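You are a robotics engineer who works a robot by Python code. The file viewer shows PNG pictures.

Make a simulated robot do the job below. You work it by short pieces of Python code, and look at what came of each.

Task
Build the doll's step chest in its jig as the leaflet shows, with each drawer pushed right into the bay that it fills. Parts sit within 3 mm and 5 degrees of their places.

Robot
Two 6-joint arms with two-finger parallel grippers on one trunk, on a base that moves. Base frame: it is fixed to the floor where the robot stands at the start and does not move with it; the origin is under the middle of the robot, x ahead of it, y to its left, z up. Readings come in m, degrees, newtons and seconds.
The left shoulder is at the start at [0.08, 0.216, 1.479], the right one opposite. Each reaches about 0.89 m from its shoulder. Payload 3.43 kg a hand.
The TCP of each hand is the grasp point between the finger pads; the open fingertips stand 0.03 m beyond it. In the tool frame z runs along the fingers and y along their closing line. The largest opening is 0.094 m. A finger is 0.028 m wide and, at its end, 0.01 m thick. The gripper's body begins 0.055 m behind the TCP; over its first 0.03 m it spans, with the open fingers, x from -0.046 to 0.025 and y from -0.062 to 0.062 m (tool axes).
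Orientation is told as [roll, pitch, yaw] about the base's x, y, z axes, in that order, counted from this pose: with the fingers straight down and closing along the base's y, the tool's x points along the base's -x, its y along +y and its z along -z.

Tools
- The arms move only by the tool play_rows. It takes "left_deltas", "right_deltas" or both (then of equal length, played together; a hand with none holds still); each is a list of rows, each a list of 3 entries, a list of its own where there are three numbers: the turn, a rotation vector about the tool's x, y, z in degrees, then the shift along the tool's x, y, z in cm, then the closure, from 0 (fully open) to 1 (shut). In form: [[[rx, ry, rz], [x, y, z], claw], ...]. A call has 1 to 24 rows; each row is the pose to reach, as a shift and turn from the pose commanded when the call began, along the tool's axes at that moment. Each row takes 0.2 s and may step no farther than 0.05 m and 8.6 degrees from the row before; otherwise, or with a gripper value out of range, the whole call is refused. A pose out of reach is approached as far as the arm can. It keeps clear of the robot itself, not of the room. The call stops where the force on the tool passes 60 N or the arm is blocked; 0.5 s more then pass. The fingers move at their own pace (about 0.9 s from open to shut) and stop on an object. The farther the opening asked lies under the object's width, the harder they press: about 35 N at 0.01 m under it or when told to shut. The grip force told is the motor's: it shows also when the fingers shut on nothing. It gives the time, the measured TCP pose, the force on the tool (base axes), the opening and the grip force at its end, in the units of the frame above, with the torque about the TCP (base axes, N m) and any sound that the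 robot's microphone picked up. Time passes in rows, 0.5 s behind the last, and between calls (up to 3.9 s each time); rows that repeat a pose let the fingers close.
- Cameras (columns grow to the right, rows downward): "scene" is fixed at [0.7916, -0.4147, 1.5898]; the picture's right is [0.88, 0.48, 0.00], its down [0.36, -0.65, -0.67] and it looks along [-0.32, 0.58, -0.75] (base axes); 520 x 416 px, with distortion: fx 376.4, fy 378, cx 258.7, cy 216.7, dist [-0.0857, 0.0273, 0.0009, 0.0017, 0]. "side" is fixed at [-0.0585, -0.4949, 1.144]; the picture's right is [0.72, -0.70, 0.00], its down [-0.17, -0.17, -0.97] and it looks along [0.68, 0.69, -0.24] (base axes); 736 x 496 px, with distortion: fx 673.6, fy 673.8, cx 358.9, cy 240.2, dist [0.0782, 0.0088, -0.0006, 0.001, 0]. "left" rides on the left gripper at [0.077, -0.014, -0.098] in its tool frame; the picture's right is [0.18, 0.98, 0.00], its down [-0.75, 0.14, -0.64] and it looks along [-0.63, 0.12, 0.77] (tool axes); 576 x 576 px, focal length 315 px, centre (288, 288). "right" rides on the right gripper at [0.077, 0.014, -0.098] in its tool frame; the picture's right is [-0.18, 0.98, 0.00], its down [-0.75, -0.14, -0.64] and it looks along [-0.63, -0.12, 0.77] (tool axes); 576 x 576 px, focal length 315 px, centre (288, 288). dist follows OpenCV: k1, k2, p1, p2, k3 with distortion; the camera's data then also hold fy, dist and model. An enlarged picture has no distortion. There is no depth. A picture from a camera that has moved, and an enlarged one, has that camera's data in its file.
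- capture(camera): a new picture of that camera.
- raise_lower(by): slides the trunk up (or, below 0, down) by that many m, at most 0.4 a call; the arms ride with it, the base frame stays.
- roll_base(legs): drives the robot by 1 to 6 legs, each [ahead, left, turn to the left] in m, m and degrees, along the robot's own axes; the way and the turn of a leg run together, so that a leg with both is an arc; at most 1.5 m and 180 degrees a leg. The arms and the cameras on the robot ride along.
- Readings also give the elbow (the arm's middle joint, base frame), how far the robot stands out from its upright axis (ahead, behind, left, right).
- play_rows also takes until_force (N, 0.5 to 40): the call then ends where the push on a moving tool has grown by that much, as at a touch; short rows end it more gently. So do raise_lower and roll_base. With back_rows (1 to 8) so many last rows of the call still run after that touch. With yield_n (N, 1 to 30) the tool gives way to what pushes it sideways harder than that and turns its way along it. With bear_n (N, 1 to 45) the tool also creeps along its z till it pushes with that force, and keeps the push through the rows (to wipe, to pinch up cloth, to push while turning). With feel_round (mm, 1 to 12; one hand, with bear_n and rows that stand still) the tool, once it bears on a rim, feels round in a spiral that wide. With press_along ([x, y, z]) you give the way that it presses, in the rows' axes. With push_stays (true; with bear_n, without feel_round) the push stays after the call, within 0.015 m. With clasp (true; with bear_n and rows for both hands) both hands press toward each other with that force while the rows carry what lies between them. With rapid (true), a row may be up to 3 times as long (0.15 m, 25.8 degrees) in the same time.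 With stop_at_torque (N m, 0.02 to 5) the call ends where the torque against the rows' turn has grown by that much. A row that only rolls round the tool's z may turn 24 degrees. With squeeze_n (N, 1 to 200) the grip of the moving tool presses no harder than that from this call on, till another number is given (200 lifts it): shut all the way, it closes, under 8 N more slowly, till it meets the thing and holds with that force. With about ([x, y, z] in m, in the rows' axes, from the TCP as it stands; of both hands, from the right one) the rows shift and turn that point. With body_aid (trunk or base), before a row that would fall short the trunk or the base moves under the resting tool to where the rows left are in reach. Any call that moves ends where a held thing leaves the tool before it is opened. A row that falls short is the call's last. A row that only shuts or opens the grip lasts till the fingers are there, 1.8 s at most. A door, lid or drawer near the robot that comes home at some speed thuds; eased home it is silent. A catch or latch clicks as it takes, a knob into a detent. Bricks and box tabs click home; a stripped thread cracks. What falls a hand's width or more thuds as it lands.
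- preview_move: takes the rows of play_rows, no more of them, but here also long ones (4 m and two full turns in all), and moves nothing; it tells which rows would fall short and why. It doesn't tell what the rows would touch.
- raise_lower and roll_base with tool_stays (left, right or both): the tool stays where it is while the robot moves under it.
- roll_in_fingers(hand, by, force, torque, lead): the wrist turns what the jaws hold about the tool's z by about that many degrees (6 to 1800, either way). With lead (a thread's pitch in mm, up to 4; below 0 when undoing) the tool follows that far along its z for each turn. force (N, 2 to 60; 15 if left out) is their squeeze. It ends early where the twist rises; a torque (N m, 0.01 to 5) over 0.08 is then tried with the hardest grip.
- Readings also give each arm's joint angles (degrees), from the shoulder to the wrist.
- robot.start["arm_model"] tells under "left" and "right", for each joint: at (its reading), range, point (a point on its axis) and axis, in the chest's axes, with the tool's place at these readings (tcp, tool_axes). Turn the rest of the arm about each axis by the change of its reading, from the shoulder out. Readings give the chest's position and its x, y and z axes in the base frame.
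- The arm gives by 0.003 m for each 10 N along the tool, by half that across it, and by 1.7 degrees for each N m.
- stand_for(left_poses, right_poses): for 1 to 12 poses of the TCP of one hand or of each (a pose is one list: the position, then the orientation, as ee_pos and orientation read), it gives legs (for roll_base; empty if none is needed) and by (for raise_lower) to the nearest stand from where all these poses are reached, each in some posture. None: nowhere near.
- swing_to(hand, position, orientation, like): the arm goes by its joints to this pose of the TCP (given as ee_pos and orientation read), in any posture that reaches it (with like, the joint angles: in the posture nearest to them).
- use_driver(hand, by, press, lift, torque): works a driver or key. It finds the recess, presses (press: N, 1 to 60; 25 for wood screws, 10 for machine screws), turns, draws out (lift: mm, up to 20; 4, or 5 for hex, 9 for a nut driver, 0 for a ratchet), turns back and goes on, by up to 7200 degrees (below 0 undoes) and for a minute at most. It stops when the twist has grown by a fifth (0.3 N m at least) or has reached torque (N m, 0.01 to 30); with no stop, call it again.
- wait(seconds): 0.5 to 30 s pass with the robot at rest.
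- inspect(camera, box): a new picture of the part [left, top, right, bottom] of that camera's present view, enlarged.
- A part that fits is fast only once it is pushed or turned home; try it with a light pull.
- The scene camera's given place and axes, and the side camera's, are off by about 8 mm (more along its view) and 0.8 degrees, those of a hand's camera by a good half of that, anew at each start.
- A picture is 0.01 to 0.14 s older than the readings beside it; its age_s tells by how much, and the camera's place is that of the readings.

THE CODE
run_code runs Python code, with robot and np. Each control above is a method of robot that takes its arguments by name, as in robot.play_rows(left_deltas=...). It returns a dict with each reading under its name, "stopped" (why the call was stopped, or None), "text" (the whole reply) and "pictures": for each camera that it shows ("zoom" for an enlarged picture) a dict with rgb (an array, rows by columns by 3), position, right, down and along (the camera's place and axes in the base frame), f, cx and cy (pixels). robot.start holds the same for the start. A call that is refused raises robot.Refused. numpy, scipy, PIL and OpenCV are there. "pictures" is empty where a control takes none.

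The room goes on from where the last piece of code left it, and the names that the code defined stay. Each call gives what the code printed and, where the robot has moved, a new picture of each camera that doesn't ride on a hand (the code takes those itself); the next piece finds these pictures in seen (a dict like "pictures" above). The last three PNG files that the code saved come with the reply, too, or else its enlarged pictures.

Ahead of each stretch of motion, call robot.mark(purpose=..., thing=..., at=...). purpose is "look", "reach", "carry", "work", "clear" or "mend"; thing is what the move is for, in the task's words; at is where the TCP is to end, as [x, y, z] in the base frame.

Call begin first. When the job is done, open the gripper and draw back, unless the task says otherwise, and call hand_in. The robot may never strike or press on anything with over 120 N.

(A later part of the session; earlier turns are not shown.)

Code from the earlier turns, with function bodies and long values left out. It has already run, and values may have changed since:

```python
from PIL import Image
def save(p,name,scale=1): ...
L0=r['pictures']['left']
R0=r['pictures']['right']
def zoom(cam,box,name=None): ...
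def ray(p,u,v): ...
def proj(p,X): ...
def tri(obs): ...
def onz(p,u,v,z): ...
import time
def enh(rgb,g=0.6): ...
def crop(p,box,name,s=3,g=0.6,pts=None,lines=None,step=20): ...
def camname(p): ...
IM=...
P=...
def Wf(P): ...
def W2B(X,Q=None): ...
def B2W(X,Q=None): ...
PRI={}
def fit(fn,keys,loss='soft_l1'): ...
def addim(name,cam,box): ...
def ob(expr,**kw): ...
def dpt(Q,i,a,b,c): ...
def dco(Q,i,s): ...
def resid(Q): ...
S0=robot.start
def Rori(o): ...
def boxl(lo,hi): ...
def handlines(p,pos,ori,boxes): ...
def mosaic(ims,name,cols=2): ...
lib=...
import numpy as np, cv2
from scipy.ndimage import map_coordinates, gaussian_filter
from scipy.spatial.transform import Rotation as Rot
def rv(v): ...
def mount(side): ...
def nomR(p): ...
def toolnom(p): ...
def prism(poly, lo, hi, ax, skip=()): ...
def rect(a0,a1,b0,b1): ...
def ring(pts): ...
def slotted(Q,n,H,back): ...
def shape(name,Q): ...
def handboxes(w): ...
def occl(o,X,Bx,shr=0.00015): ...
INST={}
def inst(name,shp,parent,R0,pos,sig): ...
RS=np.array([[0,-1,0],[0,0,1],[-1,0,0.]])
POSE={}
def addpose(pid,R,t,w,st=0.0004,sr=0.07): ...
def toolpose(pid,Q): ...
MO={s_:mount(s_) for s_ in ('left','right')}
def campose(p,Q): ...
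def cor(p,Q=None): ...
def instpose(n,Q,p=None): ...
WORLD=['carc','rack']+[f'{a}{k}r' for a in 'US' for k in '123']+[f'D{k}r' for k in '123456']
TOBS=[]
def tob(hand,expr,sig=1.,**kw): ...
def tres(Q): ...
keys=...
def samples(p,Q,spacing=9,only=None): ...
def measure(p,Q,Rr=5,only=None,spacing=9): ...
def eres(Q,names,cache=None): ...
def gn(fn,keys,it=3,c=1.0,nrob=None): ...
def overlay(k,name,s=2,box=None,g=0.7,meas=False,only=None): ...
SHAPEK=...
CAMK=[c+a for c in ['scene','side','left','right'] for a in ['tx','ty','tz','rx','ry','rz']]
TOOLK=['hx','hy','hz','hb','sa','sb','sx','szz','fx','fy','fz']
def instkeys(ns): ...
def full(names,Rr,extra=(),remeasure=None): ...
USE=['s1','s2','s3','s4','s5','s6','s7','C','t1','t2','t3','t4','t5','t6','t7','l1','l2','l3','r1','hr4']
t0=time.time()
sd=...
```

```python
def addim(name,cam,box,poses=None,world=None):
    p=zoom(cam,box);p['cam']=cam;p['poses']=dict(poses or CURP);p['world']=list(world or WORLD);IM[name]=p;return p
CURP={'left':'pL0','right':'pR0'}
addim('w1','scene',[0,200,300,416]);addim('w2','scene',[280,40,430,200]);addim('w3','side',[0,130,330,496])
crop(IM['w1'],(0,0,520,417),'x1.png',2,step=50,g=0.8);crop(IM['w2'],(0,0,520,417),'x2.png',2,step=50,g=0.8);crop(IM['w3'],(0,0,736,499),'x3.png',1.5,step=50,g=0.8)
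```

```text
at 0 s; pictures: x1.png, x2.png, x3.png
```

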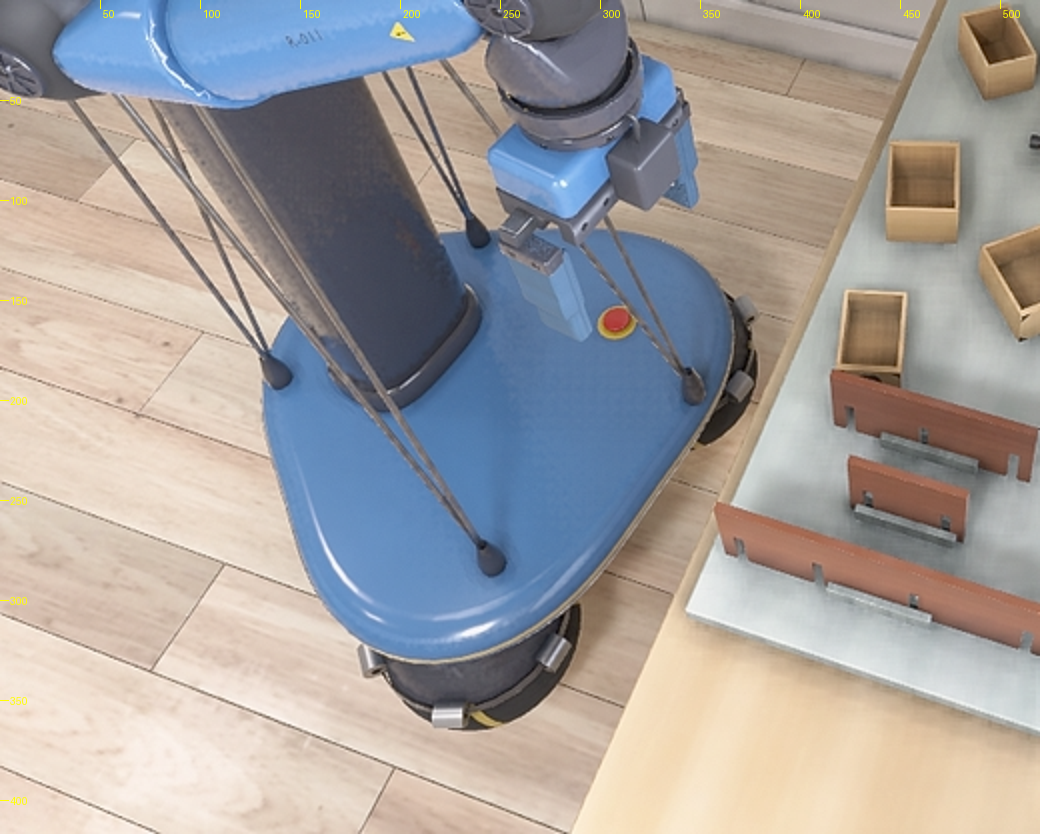

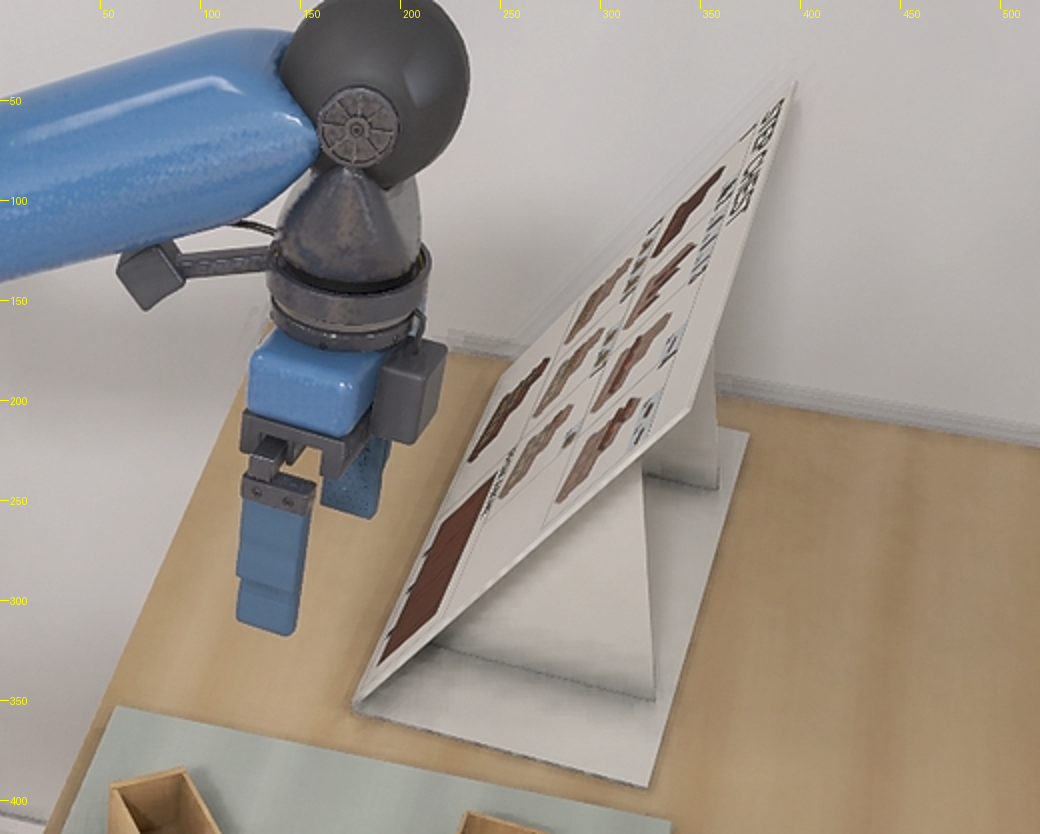

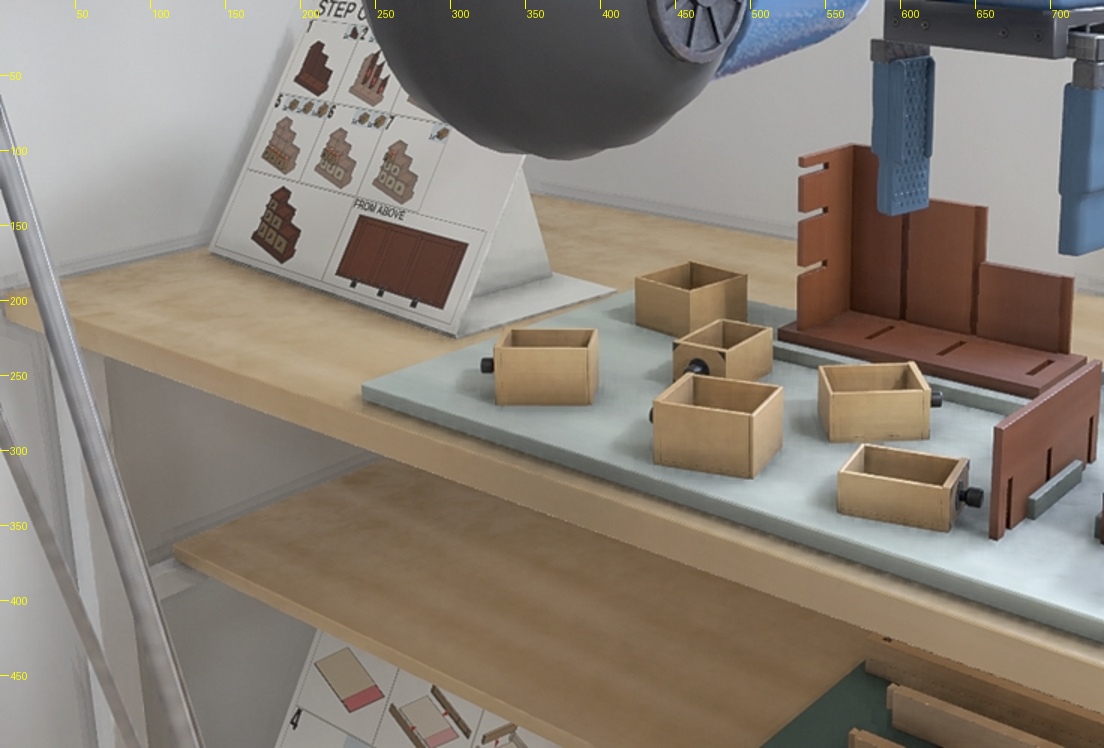

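```python
c1,c2,c3=cor(IM['w1']),cor(IM['w2']),cor(IM['w3'])
T=lambda *o:(lambda X:(B2W(X[0]),X[1]))(tri(list(o)))
print('leaf br',T((c2,353/2,708/2),(c3,457/1.5,337/1.5)));print('leaf bl',T((c2,497/2,380/2),(c3,209/1.5,250/1.5)));print('foot back r',T((c2,648/2,787/2),(c3,616/1.5,290/1.5)))
print('mat fl',T((c2,117/2,706/2),(c3,362/1.5,385/1.5)))
b=zoom('side',[80,120,200,230]);b['cam']='side';print('leaf tl',T((c2,797/2,81/2),(cor(b),338,30)))
zt=0.7665
print('table edge',B2W(onz(c1,572/2,833/2,zt)),B2W(onz(c1,935/2,0,zt)),B2W(onz(c2,45/2,833/2,zt)))
for z in (0.2,0.25,0.3,0.35): print(z,'rods',onz(c1,693/2,395/2,z),onz(c1,492/2,568/2,z),onz(c1,478/2,240/2,z),onz(c1,278/2,380/2,z),'front',onz(c1,700/2,440/2,z),onz(c1,600/2,580/2,z))
for z in (0.05,0.1,0.15): print(z,'wheel',onz(c1,757/2,385/2,z),onz(c1,578/2,640/2,z))
for z in (0.4,0.45,0.5,0.55): print(z,B2W(onz(c3,175/1.5,545/1.5,z)),B2W(onz(c3,570/1.5,735/1.5,z)))
# ball radius
g=cor(IM['g3']);X=np.array(S0['right_ee_pos'])+[0,0,0.205];print('ball',177/2.5/g['f']*np.linalg.norm(X-g['position']),proj(g,X)*2.5-[250,0])
AM=robot.start['arm_model']
def fk(side,q,links=False):
    m=AM[side];R=np.eye(3);t=np.zeros(3);pts=[]
    for i in range(7):
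        p=np.array(m['point'][i]);pts.append(R@p+t)
        if i==2: continue
        Ri=rv(np.array(m['axis'][i])/np.linalg.norm(m['axis'][i])*(q[i]-m['at'][i]));t=R@(p-Ri@p)+t;R=R@Ri
    Rt=R@np.array(m['tool_axes']).T;x=R@np.array(m['tcp'])+t
    return (Rt,x,pts) if links else (Rt,x)
JI=[0,1,3,4,5,6]
def ik(side,R,x,q0,n=30):
    q=np.array(q0,float);rg=np.array(AM[side]['range'])
    def err(q):
        Rt,xt=fk(side,q);return np.r_[(x-xt),0.2*Rot.from_matrix(R@Rt.T).as_rotvec()]
    for _ in range(n):
        e=err(q)
        if np.linalg.norm(e)<2e-5: break
        J=np.stack([(e-err(q+0.1*np.eye(7)[j]))/0.1 for j in JI],1)
        dq=np.linalg.solve(J.T@J+1e-9*np.eye(6),J.T@e);dq*=min(1,20/np.abs(dq).max());q[JI]+=dq;q=np.clip(q,rg[:,0],rg[:,1])
    return q,np.linalg.norm(err(q))
print(robot.stand_for(right_poses=[list(W2B([0.056,-0.322,0.125]))+[0,0,10.5],list(W2B([0.056,-0.267,0.045]))+[0,0,10.5],list(W2B([0.036,-0.05,0.15]))+[0,0,10.5]])['text'])
```

```text
leaf br (array([-0.0992,  0.2915, -0.0349]), array([0.0008, 0.0008]))
leaf bl (array([-0.0668,  0.7021, -0.0309]), array([0.0007, 0.0007]))
foot back r (array([ 0.0897,  0.2772, -0.0361]), array([0.0002, 0.0002]))
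mat fl (array([-0.2427,  0.2354, -0.0235]), array([0.0003, 0.0003]))
leaf tl (array([0.0854, 0.7006, 0.2241]), array([0.0006, 0.0006]))
table edge [-0.2553 -0.5551 -0.0319] [-0.2575  0.185  -0.0319] [-0.2552  0.1206 -0.0319]
0.2 rods [0.1941 0.1372 0.2   ] [ 0.1183 -0.1488  0.2   ] [-0.2014  0.1932  0.2   ] [-0.2777 -0.0918  0.2   ] front [0.2362 0.0912 0.2   ] [ 0.234  -0.1021  0.2   ]
0.25 rods [0.2155 0.1176 0.25  ] [ 0.1424 -0.1582  0.25  ] [-0.1658  0.1715  0.25  ] [-0.2394 -0.1032  0.25  ] front [0.2561 0.0732 0.25  ] [ 0.2539 -0.1132  0.25  ]
0.3 rods [0.2368 0.0979 0.3   ] [ 0.1665 -0.1676  0.3   ] [-0.1302  0.1498  0.3   ] [-0.201  -0.1146  0.3   ] front [0.2759 0.0552 0.3   ] [ 0.2738 -0.1242  0.3   ]
0.35 rods [0.2582 0.0782 0.35  ] [ 0.1906 -0.1769  0.35  ] [-0.0946  0.1281  0.35  ] [-0.1626 -0.126   0.35  ] front [0.2957 0.0371 0.35  ] [ 0.2938 -0.1353  0.35  ]
0.05 wheel [0.1995 0.251  0.05  ] [ 0.1954 -0.1393  0.05  ]
0.1 wheel [0.2186 0.2295 0.1   ] [ 0.2146 -0.1481  0.1   ]
0.15 wheel [0.2377 0.208  0.15  ] [ 0.2339 -0.1569  0.15  ]
0.4 [-0.0728  0.8179 -0.3984] [-0.0751  0.1958 -0.3984]
0.45 [-0.1262  0.7235 -0.3484] [-0.1284  0.1431 -0.3484]
0.5 [-0.1797  0.629  -0.2984] [-0.1817  0.0905 -0.2984]
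0.55 [-0.2331  0.5346 -0.2484] [-0.235   0.0378 -0.2484]
ball 0.040846892744763386 [[322.5794 218.6333]]
legs: [[0.3, 0.075, 0.0]]
by: -0.1
at 0 s; pictures: scene, side, 046_zoom.png
```

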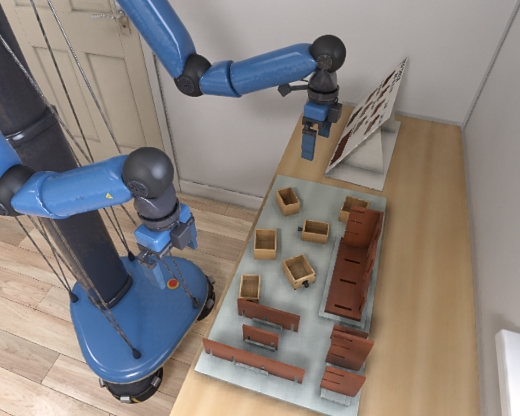

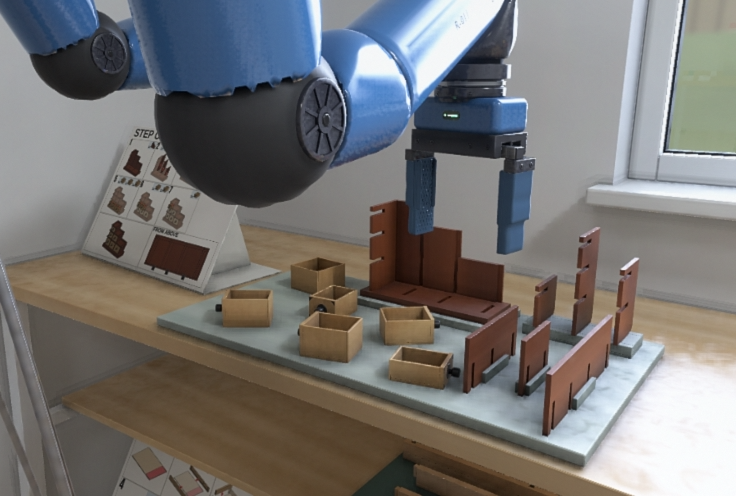

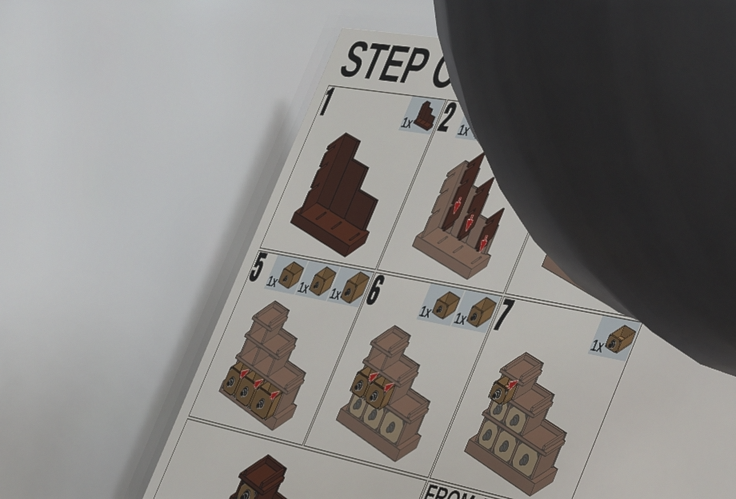

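```python
N0=np.diag([-1.,1,-1])
def ori(psi,th=0,roll=0): return rv([0,0,psi])@rv([0,-th,0])@rv([roll,0,0])@N0
def ikW(side,R,x,stand,q0):
    ub_,vb,hd,hz=stand;Rb=rv([0,0,hd]);return ik(side,Rb.T@R,Rb.T@(np.array(x)-[ub_,vb,hz-P['oz']]),q0)
def margin(side,q):
    rg=np.array(AM[side]['range']);return np.minimum(q-rg[:,0],rg[:,1]-q)[JI].min()
from scipy.spatial.transform import Slerp
def track(side,poses,stand,q0,n=8):
    q,e=ikW(side,*poses[0],stand,q0);out=[(q,e)]
    for (Ra,xa),(Rb,xb) in zip(poses[:-1],poses[1:]):
        S=Slerp([0,1],Rot.from_matrix([Ra,Rb]))
        for s in np.arange(1,n+1)/n:
            q,e=ikW(side,S(s).as_matrix(),np.array(xa)*(1-s)+np.array(xb)*s,stand,q);out.append((q,e))
    return out
qR=np.array(AM['right']['at']);qL=np.array(AM['left']['at'])
for stand in [(-0.57,-0.11,0,1.36),(-0.57,-0.11,0,1.30),(-0.57,-0.11,0,1.42)]:
    print(stand)
    for nm,R,x in [('U1pick',ori(0),(0.056,-0.322,0.13)),('U3pick',ori(0),(0.056,-0.267,0.055)),('U2pick',ori(0),(0.056,-0.376,0.095)),('U1place',ori(0),(0.036,-0.051,0.137)),('U1hi',ori(0),(0.036,-0.15,0.23)),('U3place',ori(0),(0.036,-0.188,0.06)),
       ('S1pick',ori(0,-8),(-0.06,-0.376,0.055)),('S1hi',ori(0,-8),(-0.06,-0.376,0.16)),('S2pick',ori(0),(-0.12,-0.267,0.055)),('S2hi',ori(0),(-0.12,-0.267,0.16)),('D3',ori(-74,25),(-0.205,-0.03,0.035)),('D4',ori(131),(-0.075,-0.14,0.03)),('D5',ori(104),(-0.185,-0.23,0.02)),('D5hi',ori(50),(-0.15,-0.15,0.13))]:
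        q,e=ikW('right',R,x,stand,qR);print('  ',nm,q.round(0),round(e,4))
    for nm,R,x in [('D1',ori(-54,25),(-0.2,0.134,0.035)),('D2',ori(6,25),(-0.11,0.017,0.03)),('D6',ori(174),(0.04,0.122,0.035)),('D6hi',ori(120),(-0.04,0.122,0.15))]:
        q,e=ikW('left',R,x,stand,qL);print('  ',nm,q.round(0),round(e,4))
    for q,e in track('right',[(ori(0,-8),(-0.06,-0.376,0.16)),(RS.T@ori(0,-8),(-0.1,-0.19,0.14)),(RS.T@ori(0,-8),(-0.08,-0.19,0.049))],stand,qR,6): print('     ',q.round(0),round(e,4))
```

```text
(-0.57, -0.11, 0, 1.36)
   U1pick [  -0.   34.    0.   73.    0. -106.    0.] 0.0
   U3pick [ -6.  33.   0.  60.   0. -93.   6.] 0.0
   U2pick [   5.   33.    0.   67.   -0. -100.   -5.] 0.0
   U1place [ -28.   43.    0.   57.    0. -100.   28.] 0.0
   U1hi [ -18.   40.    0.   80.    0. -115.   18.] 0.0257
   U3place [-15.  32.   0.  63.   0. -95.  15.] 0.0
   S1pick [   6.   17.    0.   85.   -1. -110.   -7.] 0.0
   S1hi [   6.   22.    0.   99.   -1. -115.   -7.] 0.0674
   S2pick [  -9.    4.    0.  103.    0. -107.    9.] 0.0
   S2hi [  -9.   10.    0.  117.    0. -115.    9.] 0.0566
   D3 [ -55.   17.    0.   79.  -20. -111.  125.] 0.0
   D4 [ -24.   16.    0.   83.    0.  -99. -107.] 0.0
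   D5 [ -17.   -6.    0.  107.    0. -102.  -87.] 0.0
   D5hi [ -27.    8.    0.  112.    0. -115.  -23.] 0.0253
   D1 [ 22. -15.   0. 115.  24. -93. -74.] 0.0
   D2 [-18.  -7.   0. 107. -10. -77.  25.] 0.0
   D6 [  2.  30.   0.  62.   0. -92. 172.] 0.0007
   D6hi [   2.   19.    0.  100.    0. -115.  118.] 0.0214
      [   6.   22.    0.   99.   -1. -115.   -7.] 0.0674
      [   9.   14.    0.  108.   14. -115.    9.] 0.0175
      [  10.    4.    0.  116.   24. -103.   21.] 0.0
      [  9.  -7.   0. 121.  31. -81.  29.] 0.0
      [  2. -17.   0. 121.  34. -52.  37.] 0.0
      [-11. -23.   0. 116.  23. -18.  57.] 0.0
      [ -30.  -21.    0.  105. -105.  -23.  172.] 0.0836
      [ -29.  -20.    0.  102. -111.  -23.  172.] 0.1062
      [ -29.  -19.    0.   98. -117.  -24.  172.] 0.128
      [ -29.  -18.    0.   94. -122.  -24.  172.] 0.1488
      [ -28.  -16.    0.   90. -127.  -26.  172.] 0.1682
      [ -28.  -15.    0.   86. -132.  -27.  172.] 0.1863
      [ -27.  -13.    0.   82. -136.  -29.  172.] 0.2029
(-0.57, -0.11, 0, 1.3)
   U1pick [  -0.   36.    0.   79.    0. -115.    0.] 0.0029
   U3pick [  -6.   34.    0.   70.    0. -104.    6.] 0.0
   U2pick [   5.   35.    0.   75.   -0. -110.   -5.] 0.0
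   U1place [ -28.   45.    0.   65.    0. -109.   28.] 0.0
   U1hi [ -18.   45.    0.   83.    0. -115.   18.] 0.0676
   U3place [ -15.   33.    0.   72.    0. -105.   15.] 0.0
   S1pick [   6.   19.    0.   93.   -1. -115.   -7.] 0.0271
   S1hi [   6.   27.    0.  105.   -1. -115.   -7.] 0.1259
   S2pick [  -9.    6.    0.  111.    0. -115.    9.] 0.0132
   S2hi [  -9.   16.    0.  124.    0. -115.    9.] 0.1248
   D3 [ -55.   18.    0.   89.  -22. -115.  120.] 0.0293
   D4 [ -24.   17.    0.   92.    0. -109. -107.] 0.0
   D5 [ -17.   -4.    0.  116.    0. -112.  -87.] 0.0
   D5hi [ -27.   14.    0.  119.    0. -115.  -23.] 0.0858
   D1 [  22.  -14.    0.  125.   25. -103.  -69.] 0.0
   D2 [-18.  -6.   0. 117. -10. -88.  23.] 0.0
   D6 [   2.   30.    0.   73.    0. -103.  172.] 0.0007
   D6hi [   2.   24.    0.  106.    0. -115.  118.] 0.0746
      [   6.   27.    0.  105.   -1. -115.   -7.] 0.1259
      [   9.   19.    0.  114.   16. -115.   13.] 0.0714
      [  10.    9.    0.  123.   26. -113.   26.] 0.0
      [  9.  -3.   0. 129.  30. -91.  35.] 0.0
      [  2. -15.   0. 130.  30. -62.  44.] 0.0
      [-11. -23.   0. 126.  15. -29.  66.] 0.0
      [-30. -22.   0. 117. -79. -22. 168.] 0.0
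      [-29. -22.   0. 114. -85. -21. 172.] 0.0099
      [-29. -21.   0. 110. -92. -21. 172.] 0.0341
      [-29. -20.   0. 107. -98. -21. 172.] 0.0589
      [ -28.  -19.    0.  104. -105.  -21.  172.] 0.0839
      [ -28.  -18.    0.  100. -112.  -21.  172.] 0.1083
      [ -27.  -17.    0.   96. -118.  -22.  172.] 0.1318
(-0.57, -0.11, 0, 1.42)
   U1pick [ -0.  33.   0.  64.   0. -96.   0.] 0.0
   U3pick [ -6.  36.   0.  44.   0. -80.   6.] 0.0
   U2pick [  5.  34.   0.  56.  -0. -89.  -5.] 0.0
   U1place [-28.  44.   0.  45.   0. -89.  28.] 0.0
   U1hi [ -18.   37.    0.   75.    0. -111.   18.] 0.0
   U3place [-15.  34.   0.  48.   0. -83.  15.] 0.0
   S1pick [  6.  17.   0.  74.  -1. -99.  -6.] 0.0
   S1hi [   6.   19.    0.   91.   -1. -115.   -7.] 0.0141
   S2pick [ -9.   3.   0.  93.   0. -96.   9.] 0.0
   S2hi [  -9.    5.    0.  109.    0. -115.    9.] 0.0
   D3 [ -55.   18.    0.   66.  -19. -100.  129.] 0.0
   D4 [ -24.   17.    0.   71.    0.  -88. -107.] 0.0
   D5 [-17.  -6.   0.  96.   0. -91. -87.] 0.0
   D5hi [ -27.    5.    0.  104.    0. -109.  -23.] 0.0
   D1 [ 22. -15.   0. 104.  24. -84. -78.] 0.0
   D2 [-18.  -7.   0.  96. -11. -66.  27.] 0.0
   D6 [  2.  32.   0.  47.   0. -79. 172.] 0.0007
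   D6hi [   2.   17.    0.   93.    0. -109.  118.] 0.0
      [   6.   19.    0.   91.   -1. -115.   -7.] 0.0141
      [   9.   11.    0.  101.   13. -108.    7.] 0.0
      [ 10.   1.   0. 109.  24. -93.  17.] 0.0
      [  9.  -9.   0. 112.  32. -71.  24.] 0.0
      [  2. -18.   0. 111.  40. -43.  28.] 0.0
      [-11. -21.   0. 104.  48. -10.  32.] 0.0
      [-30. -18.   0.  92.  54.  27.  39.] 0.0
      [-29. -17.   0.  88.  50.  28.  44.] 0.0
      [-29. -15.   0.  83.  46.  30.  48.] 0.0
      [-28. -14.   0.  79.  42.  32.  53.] 0.0
      [-28. -12.   0.  74.  38.  34.  57.] 0.0
      [-28. -10.   0.  69.  35.  36.  60.] 0.0
      [-27.  -7.   0.  63.  32.  39.  64.] 0.0
at 0 s; pictures: none, as the robot has not moved
```

```python
def boxpts(lo,hi,h=0.004):
    lo,hi=np.array(lo,float),np.array(hi,float);ax=[np.linspace(a,b,max(2,int((b-a)/h)+1)) for a,b in zip(lo,hi)]
    g=np.stack(np.meshgrid(*ax,indexing='ij'),-1).reshape(-1,3);return g[((np.abs(g-lo)<1e-9)|(np.abs(g-hi)<1e-9)).any(1)]
def handpts(side,w):
    h=w/2;D={}
    D['fing']=np.concatenate([boxpts((-.0145,s*h if s>0 else -h-.0105,0.003),(.0145,h+.0105 if s>0 else -h,.03),0.003) for s in(1,-1)]+[boxpts((-.016,h if s>0 else -h-.016,-.056),(.016,h+.016 if s>0 else -h,.004)) for s in(1,-1)])
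    D['body']=np.concatenate([boxpts((-.0245,-.0475,-.1),(.0245,.0475,-.055)),boxpts((-.046,-.018,-.09),(-.024,.018,-.055))])
    a=np.linspace(0,2*np.pi,40,endpoint=False);cyl=lambda r,z:np.stack([r*np.cos(a),r*np.sin(a),z+0*a],1)
    D['wrist']=np.concatenate([cyl(0.037,z) for z in np.arange(-.1,-.17,-.005)]+[cyl(0.042*np.cos(b),-.205+0.042*np.sin(b)) for b in np.linspace(-1.4,1.4,19)])
    cy=-0.0144 if side=='left' else 0.0144
    D['cam']=np.concatenate([boxpts((.066,cy-.018,-.128),(.104,cy+.018,-.09)),boxpts((.03,cy-.012,-.135),(.08,cy+.008,-.108))])
    return D
def instW(n,Q=None):
    Q=Q or P;return rv([Q[n+'.rx'],Q[n+'.ry'],Q[n+'.rz']])@INST[n]['R0'],np.array([Q[n+'.x'],Q[n+'.y'],Q[n+'.z']])
def obstacles(world):
    O={n:(*instW(n),shape(INST[n]['shape'],P)[1]) for n in world if INST[n]['parent']=='W'}
    O['mat']=(np.eye(3),np.zeros(3),np.array([((-0.257,-1,-0.06),(0.4,1,P['zm']))]))
    O['leaf']=(rv([0,31,0]),np.array([-0.1,0.28,-0.034]),np.array([((0,0,0),(0.02,0.43,0.305))]))
    return O
def dist(X,O):
    out={}
    for n,(R,t,Bx) in O.items():
        Y=(X-t)@R;q=np.maximum(Bx[None,:,0]-Y[:,None],Y[:,None]-Bx[None,:,1]);out[n]=(np.linalg.norm(np.maximum(q,0),axis=2)+np.minimum(q.max(2),0)).min()
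    return out
def clearance(side,poses,ws,world,held=None,thr=0.02):
    O=obstacles(world);best={};hp={}
    for i,((R,x),w) in enumerate(zip(poses,np.broadcast_to(ws,len(poses)))):
        if round(w,3) not in hp: hp[round(w,3)]=handpts(side,w)
        D=dict(hp[round(w,3)])
        if held is not None: D['held']=held
        for part,X in D.items():
            for n,d in dist(X@R.T+x,O).items():
                if d<thr and d<best.get((part,n),(9,))[0]: best[(part,n)]=(round(float(d)*1000,1),i) if 0 else (float(d),i)
    return {k:(round(v[0]*1000,1),v[1]) for k,v in sorted(best.items(),key=lambda kv:kv[1][0])}
for k,kk in zip('123','123'): inst('U'+k+'p','U'+k,'W',np.eye(3),(0.0002,P['v'+k],0),[.0005,.0003,.0005,.1,.1,.2])
Wtest=['carc','rack','U1p','U2p','U3p','S2r','S3r']+[f'D{k}r' for k in '12456']
zs=P['z1']+P['sh']/2
for tv,yw in [(-0.029,8),(-0.03,5),(-0.028,10)]:
    R=RS.T@ori(0,-yw);ps=[(R,np.array([u,tv,zs])) for u in np.linspace(-0.08,-0.008,8)]
    print(tv,yw,clearance('right',ps,0.006,Wtest))
Wtest2=Wtest+['D3r']
for tv,yw in [(-0.19,6)]:
    R=RS.T@ori(0,-yw);ps=[(R,np.array([u,tv,zs])) for u in np.linspace(-0.05,-0.033,4)]
    print(tv,yw,clearance('right',ps,0.006,Wtest2))
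stand=(-0.56,-0.135,0,1.425)
for nm,R,x in [('U1pick',ori(0),(0.056,-0.322,0.141)),('U3pick',ori(0),(0.056,-0.267,0.062)),('U1place',ori(0),(0.036,-0.051,0.147)),('U1hi',ori(0),(0.036,-0.15,0.23)),('U3place',ori(0),(0.036,-0.188,0.068)),('S1pick',ori(0,-8),(-0.187,-0.376,0.055)),('S1hi',ori(0,-8),(-0.187,-0.376,0.10)),('S2hi',ori(0),(-0.12,-0.267,0.13))]:
    q,e=ikW('right',R,x,stand,qR);print('  ',nm,q.round(0),round(e,4))
for R,x in [(RS.T@ori(0,-8),(-0.085,-0.029,0.1)),(RS.T@ori(0,-8),(-0.085,-0.029,0.049)),(RS.T@ori(0,-8),(-0.008,-0.029,0.049)),(RS.T@ori(0),(-0.085,-0.075,0.093)),(RS.T@ori(0),(-0.008,-0.075,0.093)),(RS.T@ori(0),(-0.008,-0.024,0.129))]:
    q,e=ikW('right',R,x,stand,[-30,-10,0,75,40,35,60]);print('  ins',q.round(0),round(e,4))
for nm,R,x in [('D1',ori(-54,25),(-0.2,0.134,0.035)),('D3',ori(-74,25),(-0.205,-0.03,0.035)),('D6',ori(174),(0.04,0.122,0.035)),('D6pl',ori(0),(-0.016,-0.152,0.05)),('D3pl',ori(0,25),(-0.03,-0.083,0.04))]:
    q,e=ikW('left',R,x,stand,qL);print('  ',nm,q.round(0),round(e,4))
print(W2B([-0.56,-0.135,0]))
```

```text
-0.029 8 {('fing', 'U1p'): (4.1, 7), ('body', 'D2r'): (6.2, 3), ('body', 'D4r'): (9.8, 7), ('fing', 'carc'): (10.5, 6), ('wrist', 'D2r'): (14.5, 7), ('wrist', 'D4r'): (16.1, 7), ('fing', 'D2r'): (18.9, 0)}
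-0.03 5 {('fing', 'U1p'): (3.6, 7), ('body', 'D2r'): (4.3, 3), ('wrist', 'D2r'): (11.5, 7), ('fing', 'carc'): (12.9, 5), ('body', 'D4r'): (13.4, 7), ('fing', 'D2r'): (19.3, 0), ('wrist', 'D4r'): (19.8, 7)}
-0.028 10 {('fing', 'U1p'): (5.1, 7), ('body', 'D2r'): (7.2, 3), ('body', 'D4r'): (7.9, 7), ('fing', 'carc'): (8.5, 6), ('wrist', 'D4r'): (14.0, 7), ('wrist', 'D2r'): (16.5, 7), ('fing', 'D2r'): (18.4, 0)}
-0.19 6 {('fing', 'U3p'): (2.9, 3), ('wrist', 'D5r'): (6.3, 0), ('body', 'D4r'): (7.6, 3), ('body', 'D5r'): (12.7, 0), ('body', 'S2r'): (18.9, 0), ('wrist', 'S2r'): (19.6, 3)}
   U1pick [ -3.  31.   0.  68.   0. -99.   3.] 0.0
   U3pick [ -9.  34.   0.  48.   0. -82.   9.] 0.0
   U1place [-30.  44.   0.  45.   0. -89.  30.] 0.0
   U1hi [ -21.   36.    0.   75.    0. -111.   21.] 0.0
   U3place [-17.  33.   0.  51.   0. -84.  17.] 0.0
   S1pick [   4.   -5.    0.  101.   -1. -104.   -5.] 0.0
   S1hi [   4.   -5.    0.  109.   -1. -112.   -5.] 0.0
   S2hi [ -13.    3.    0.  106.    0. -109.   13.] 0.0
  ins [-57.   7.   0.  57.  69.  54.  33.] 0.0
  ins [-57.  17.   0.  30.  59.  61.  51.] 0.0
  ins [-47.  34.   0.   2.  44.  63.  67.] 0.0204
  ins [-55.   5.   0.  58.  73.  60.  31.] 0.0
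  ins [-46.  15.   0.  45.  64.  53.  39.] 0.0
  ins [-51.  18.   0.  47.  71.  55.  30.] 0.0
   D1 [ 28. -15.   0. 103.  25. -85. -84.] 0.0
   D3 [ -6. -16.   0. 104.  23. -79. -70.] 0.0
   D6 [  5.  31.   0.  49.   0. -80. 169.] 0.0
   D6pl [-27.  29.   0.  54.   0. -83.  27.] 0.0
   D3pl [-24.   7.   0.  81. -11. -66.  27.] 0.0
[0.1603 0.0045 0.7984]
at 0 s; pictures: none, as the robot has not moved
```

```python
robot.mark(purpose='reach',thing='tall upright',at=[float(v) for v in W2B([0.056,-0.322,0.141])])
r=robot.roll_base(legs=[[0.160,-0.010,10.46]]);print(r['text'])
r=robot.raise_lower(by=-0.054);print(r['text']);LAST=r
```

```text
clock: 2.3
left_ee_pos: [0.6446, 0.4177, 1.0459]
left_orientation: [0.0, -0.2, 10.4]
left_ft_force: [-0.1, 0.0, -0.1]
left_moment: [0.01, -0.01, -0.02]
left_width: 0.094
left_finger_force: 0.1
left_joint angles: [12.1, 23.3, 0.0, 89.6, 0.0, -112.9, -12.1]
left_elbow: [0.3604, 0.3004, 1.1611]
right_ee_pos: [0.6163, -0.0333, 1.0194]
right_orientation: [0.1, -0.2, 10.5]
right_ft_force: [0.0, 0.2, -0.5]
right_moment: [0.0, -0.02, 0.0]
right_width: 0.0941
right_finger_force: 0.2
right_joint angles: [-14.7, 5.9, 0.0, 109.4, 0.0, -115.2, 14.7]
right_elbow: [0.3427, -0.1609, 1.1236]
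trunk travel left (down, up): [-0.811, 0.029]
robot x, y, heading: [0.1581, 0.0022, 10.1]
stands out: [0.598, 0.38, 0.38, 0.329]
chest position: [0.157, 0.0054, 1.479]
chest axes: [[0.9836, 0.1806, 0.0012], [-0.1806, 0.9836, -0.0002], [-0.0012, 0.0, 1.0]]
clock: 3.5
left_ee_pos: [0.6467, 0.4157, 0.9919]
left_orientation: [0.0, -0.1, 10.4]
left_ft_force: [-0.6, -0.1, 0.1]
left_moment: [0.04, -0.01, 0.03]
left_width: 0.094
left_finger_force: 0.1
left_joint angles: [12.1, 23.3, 0.0, 89.6, 0.0, -112.9, -12.1]
left_elbow: [0.3625, 0.299, 1.1049]
right_ee_pos: [0.6164, -0.033, 0.967]
right_orientation: [0.1, -0.1, 10.5]
right_ft_force: [-0.1, -0.4, 0.5]
right_moment: [0.02, -0.03, -0.03]
right_width: 0.0941
right_finger_force: 0.1
right_joint angles: [-14.6, 5.9, 0.0, 109.5, 0.0, -115.3, 14.6]
right_elbow: [0.3411, -0.1612, 1.0685]
trunk travel left (down, up): [-0.757, 0.083]
robot x, y, heading: [0.1584, 0.0022, 10.1]
stands out: [0.6, 0.379, 0.379, 0.329]
chest position: [0.1591, 0.0041, 1.4256]
chest axes: [[0.9836, 0.1804, 0.0002], [-0.1804, 0.9836, 0.0], [-0.0002, 0.0, 1.0]]
at 4 s; pictures: scene, side
```

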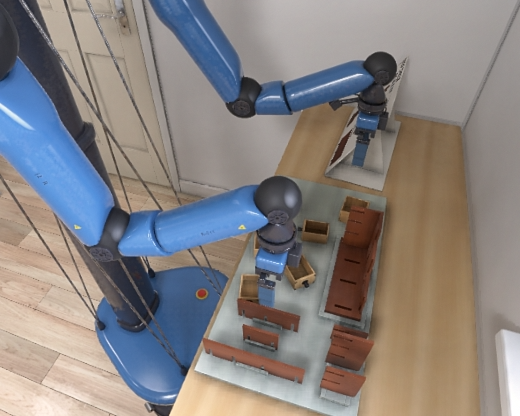

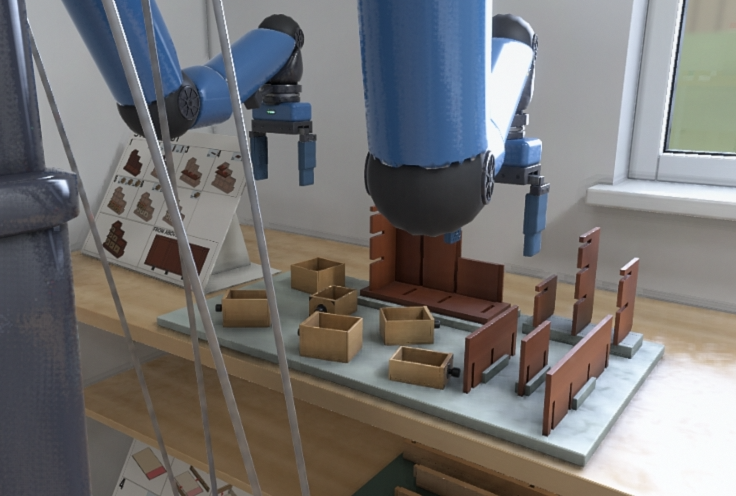

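```python
a=zoom('side',[105,135,185,192]);b=zoom('side',[170,140,250,200]);
crop(a,(0,0,736,499),'x1.png',1.5,g=0.7,step=0);crop(b,(0,0,736,499),'x2.png',1.5,g=0.7,step=0)
r=robot.capture(camera='right');R1=r['pictures']['right'];r=robot.capture(camera='left');L1=r['pictures']['left']
mosaic([Image.fromarray(L1['rgb']),Image.fromarray(R1['rgb'])],'x3.png')
R1['cam']='right';L1['cam']='left';print(toolnom(R1)[1],LAST['right_ee_pos'],toolnom(L1)[1],LAST['left_ee_pos']);print(r.keys())
```

```text
[ 0.6184 -0.0336  0.9667] [0.6164, -0.033, 0.967] [0.6448 0.4164 0.9911] [0.6467, 0.4157, 0.9919]
dict_keys(['stopped', 'text', 'taken', 'pictures'])
at 4 s; pictures: x1.png, x2.png, x3.png
```

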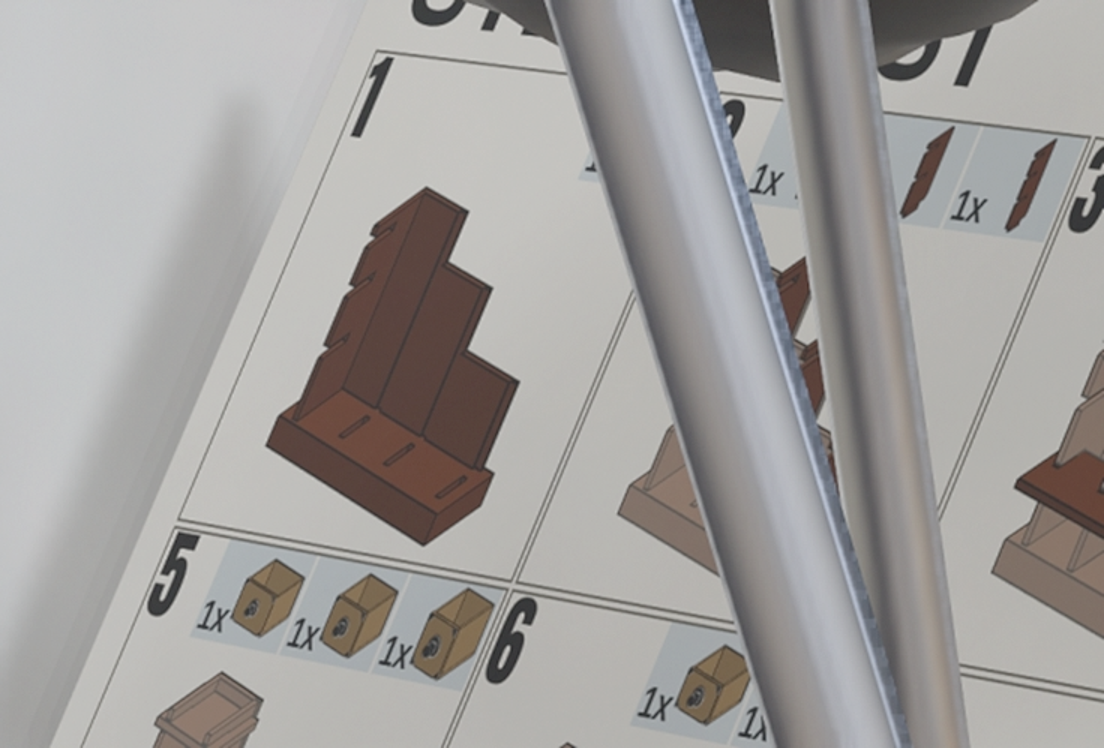

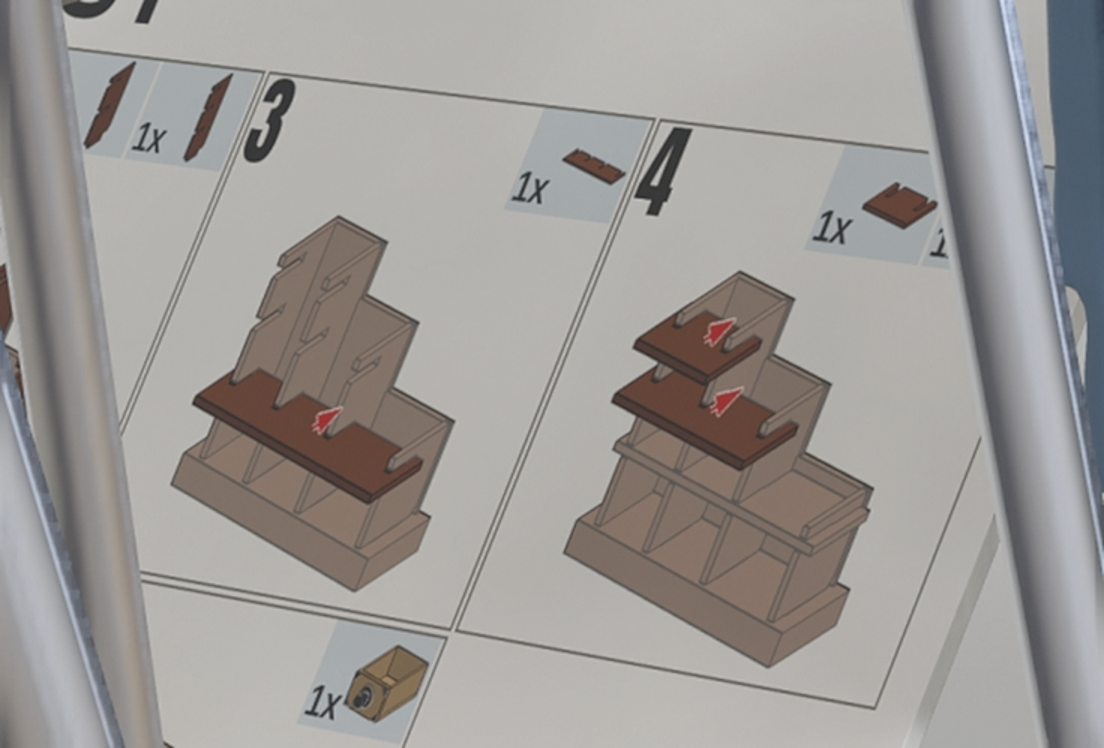

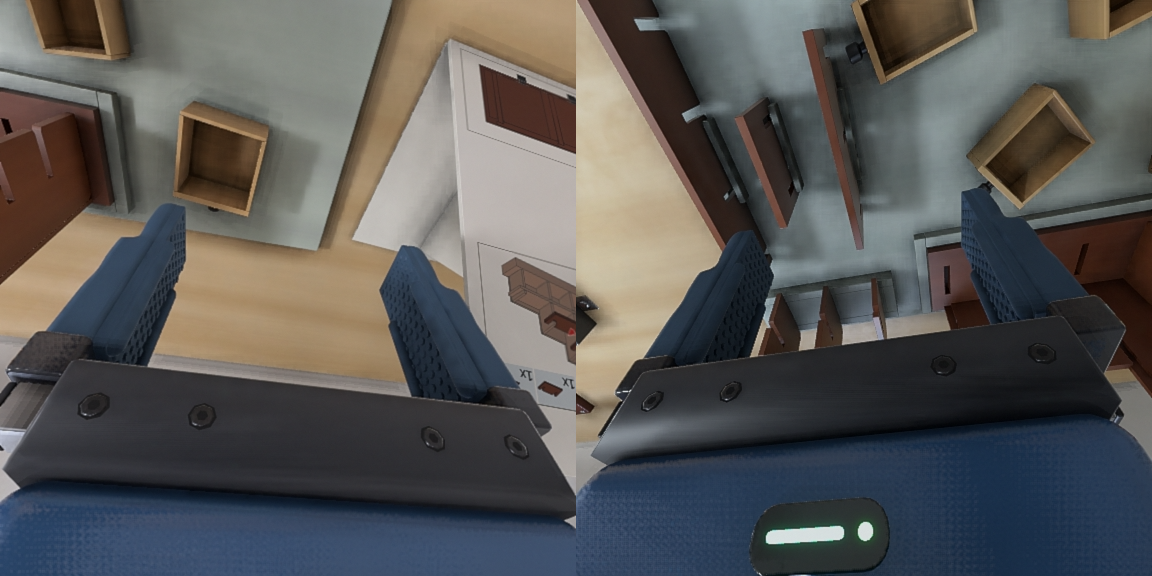

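```python
for pid in ('pL0','pR0'):
    for a in 'xyz': PRI[pid+'.'+a]=(0,0.0009);PRI[pid+'.r'+a]=(0,0.08)
NS=[0];KEEP=list(USE)
def newpose(side,r):
    p=robot.capture(camera=side)['pictures'][side];p['cam']=side;R,t=toolnom(p)
    R2=Rori(r[side+'_orientation']);t2=np.array(r[side+'_ee_pos'])
    NS[0]+=1;pid=f'p{side[0].upper()}{NS[0]}';addpose(pid,Rot.from_matrix([R,R2]).mean().as_matrix(),(t+t2)/2,r[side+'_width'],0.0007,0.06)
    CURP[side]=pid;p['poses']=dict(CURP);p['world']=list(WORLD);IM[pid]=p;return pid
FULLCAM={c:dict(robot.start['pictures'][c],cam=c) for c in('scene','side')}
def pix(cam,Xw):
    p=FULLCAM[cam] if cam in FULLCAM else IM[CURP[cam]];Rc,tc=campose(p,P);X=(W2B(np.atleast_2d(Xw))-tc)@Rc;x=X[:,:2]/X[:,2:]
    if 'dist' in p: r2=(x**2).sum(1,keepdims=True);x=x*(1+p['dist'][0]*r2+p['dist'][1]*r2**2)
    return x*[p['f'],p.get('fy',p['f'])]+[p['cx'],p['cy']],p['rgb'].shape
def look(cam,lo,hi,minw=None,name=None):
    c=np.array([[(lo,hi)[(i>>k)&1][k] for k in range(3)] for i in range(8)]);uv,sh=pix(cam,c);a,b=uv.min(0),uv.max(0)
    m=(a+b)/2;h=np.maximum((b-a)/2,np.array([sh[1],sh[0]])/(minw or 12))
    a=np.clip(m-h,0,[sh[1]-20,sh[0]-20]);b=np.clip(m+h,20,[sh[1],sh[0]]);NS[0]+=1;name=name or f'{cam}{NS[0]}'
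    addim(name,cam,[int(a[0]),int(a[1]),int(b[0]),int(b[1])]);return name
def local(names,keys,Rs=(5,4,3)):
    for Rr in Rs:
        for k in names: measure(IM[k],P,Rr)
        sd=gn(lambda Q:eres(Q,names),keys,it=2)
    r=eres(P,names);print('edges',len(r),'med %.2f'%np.median(np.abs(r)),'frac>2 %.2f'%(np.abs(r)>2).mean(),{n:sum(len(IM[k]['meas'][n][0]) for k in names if n in IM[k]['meas']) for n in set(n for k in names for n in IM[k]['meas'])});return sd
def toolW(side):
    R,t=toolpose(CURP[side],P);Rw,o=Wf(P);return Rw.T@R,Rw.T@(t-o)
def rvd(R): return np.degrees(Rot.from_matrix(R).as_rotvec())
pl=newpose('left',LAST);pr=newpose('right',LAST);IM[pl]['poses']=dict(CURP)
local([pl],instkeys([pl]));local([pr],instkeys([pr]))
n1=look('right',(-0.23,-0.39,-0.02),(-0.02,-0.26,0.05));n2=look('right',(-0.14,-0.2,-0.02),(0.07,0,0.02));n3=look('right',(0.02,-0.39,-0.02),(0.09,-0.18,0.05));n4=look('left',(-0.08,-0.05,-0.02),(0.08,0.16,0.05))
KEEP+=[n1,n2,n3,n4]
for Rr in (4,3): sd=full(KEEP,Rr)
print({k:(round(P[k],4),round(float(sd[k]),4)) for k in ['ox','oy','oz','yaw']+CAMK});print({k:round(P[k]*1000,2) for k in SHAPEK})
for p_ in ('pL0','pR0',pl,pr): print(p_,[round(P[k]*(1 if '.r' in k else 1000),2) for k in instkeys([p_])])
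for s_ in('left','right'): R,x=toolW(s_);print(s_,x,rvd(R@N0.T))
for n in WORLD[2:]: print(n,instW(n)[1],[round(P[n+'.r'+a],2) for a in 'xyz'])
overlay(n1,'x1.png',1.5);overlay(n3,'x2.png',1.5)
```

```text
edges 152 med 0.24 frac>2 0.02 {'carc': 62, 'D6r': 57, 'D2r': 33}
edges 307 med 0.17 frac>2 0.05 {'U3r': 7, 'U1r': 10, 'carc': 34, 'S3r': 27, 'S1r': 59, 'D4r': 59, 'S2r': 44, 'U2r': 8, 'D3r': 14, 'D5r': 45}
edges 8791 med 0.23 frac>2 0.06
edges 8853 med 0.21 frac>2 0.03
{'ox': (0.6865, 0.0005), 'oy': (0.2386, 0.0004), 'oz': (0.7987, 0.0007), 'yaw': (10.4782, 0.0648), 'scenetx': (-0.0013, 0.0008), 'scenety': (-0.0035, 0.0007), 'scenetz': (0.0073, 0.0011), 'scenerx': (0.27, 0.0245), 'scenery': (0.3059, 0.0478), 'scenerz': (0.6006, 0.049), 'sidetx': (0.0004, 0.001), 'sidety': (0.0002, 0.0007), 'sidetz': (-0.0033, 0.0011), 'siderx': (-0.0004, 0.0187), 'sidery': (-0.0507, 0.0601), 'siderz': (-0.3642, 0.0207), 'lefttx': (-0.0021, 0.0001), 'leftty': (-0.005, 0.0003), 'lefttz': (0.0037, 0.0005), 'leftrx': (0.2413, 0.0646), 'leftry': (0.1285, 0.0655), 'leftrz': (-0.341, 0.0505), 'righttx': (0.0017, 0.0001), 'rightty': (0.0025, 0.0003), 'righttz': (-0.0011, 0.0005), 'rightrx': (0.2487, 0.0569), 'rightry': (0.123, 0.0596), 'rightrz': (0.6687, 0.0506)}
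{'t': 5.83, 'H1': 60.67, 'H2': 104.5, 'H3': 140.22, 'ub': 69.69, 'ug': 72.61, 'uo': 76.6, 'bf': -5.23, 'bb': 78.61, 'bl': 20.86, 'br': -206.31, 'm0': 14.72, 'm1': 54.75, 'mw': 3.14, 'gw': 3.26, 'v1': -50.83, 'v2': -114.59, 'v3': -188.34, 'be': 4.95, 'du': 71.98, 'z1': 45.57, 'z2': 89.42, 'z3': 125.3, 'sh': 6.64, 'sd': 34.63, 'ss': 34.7, 'sw': 3.27, 'sD': 69.15, 'rc': 7.92, 'ru': 4.32, 'dL': 68.8, 'df': 4.84, 'ds': 3.01, 'db': 2.51, 's1l': 216.83, 's2l': 143.02, 's3l': 79.37, 's1a': 12.89, 's1b': 66.64, 's1c': 130.37, 's1d': 204.17, 's2a': 12.78, 's2b': 66.55, 's2c': 130.27, 's3a': 12.86, 's3b': 66.67, 'd1w': 46.67, 'd1h': 43.4, 'd2w': 46.74, 'd2h': 35.32, 'd3w': 56.69, 'd3h': 43.45, 'd4w': 56.74, 'd4h': 35.44, 'd5w': 46.83, 'd5h': 27.44, 'd6w': 66.52, 'd6h': 43.27}
pL0 [-0.01, -0.31, 0.1, 0.02, -0.04, 0.01]
pR0 [0.27, -0.41, 0.41, -0.04, 0.03, 0.02]
pL1 [-0.05, 0.09, -0.16, -0.01, 0.01, 0.01]
pR2 [-0.05, 0.32, -0.15, 0.03, 0.01, -0.04]
left [-0.0079  0.182   0.1927] [-0.0265  0.0046 -0.0313]
right [-0.1174 -0.2545  0.1681] [ 0.0479 -0.0855 -0.0788]
U1r [ 0.0199 -0.3218 -0.006 ] [0.03, -0.01, -0.02]
U2r [ 0.0199 -0.3766 -0.0059] [0.02, -0.0, -0.03]
U3r [ 0.0199 -0.2671 -0.0061] [0.02, 0.0, -0.03]
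S1r [-0.2332 -0.3766  0.0475] [0.02, 0.01, -0.02]
S2r [-0.1963 -0.267   0.0475] [0.05, 0.0, -0.03]
S3r [-0.1645 -0.3219  0.0475] [0.13, 0.0, -0.01]
D1r [-0.1978  0.133  -0.0218] [0.0, 0.0, 0.21]
D2r [-0.1104  0.017  -0.0219] [0.0, 0.0, 0.11]
D3r [-0.2024 -0.0324 -0.0218] [0.0, 0.0, 0.11]
D4r [-0.0664 -0.1456 -0.0218] [0.0, 0.0, 0.06]
D5r [-0.1812 -0.2366 -0.0218] [0.0, 0.0, -0.15]
D6r [ 0.0488  0.1208 -0.0217] [0.0, 0.0, -0.3]
at 4 s; pictures: x1.png, x2.png
```

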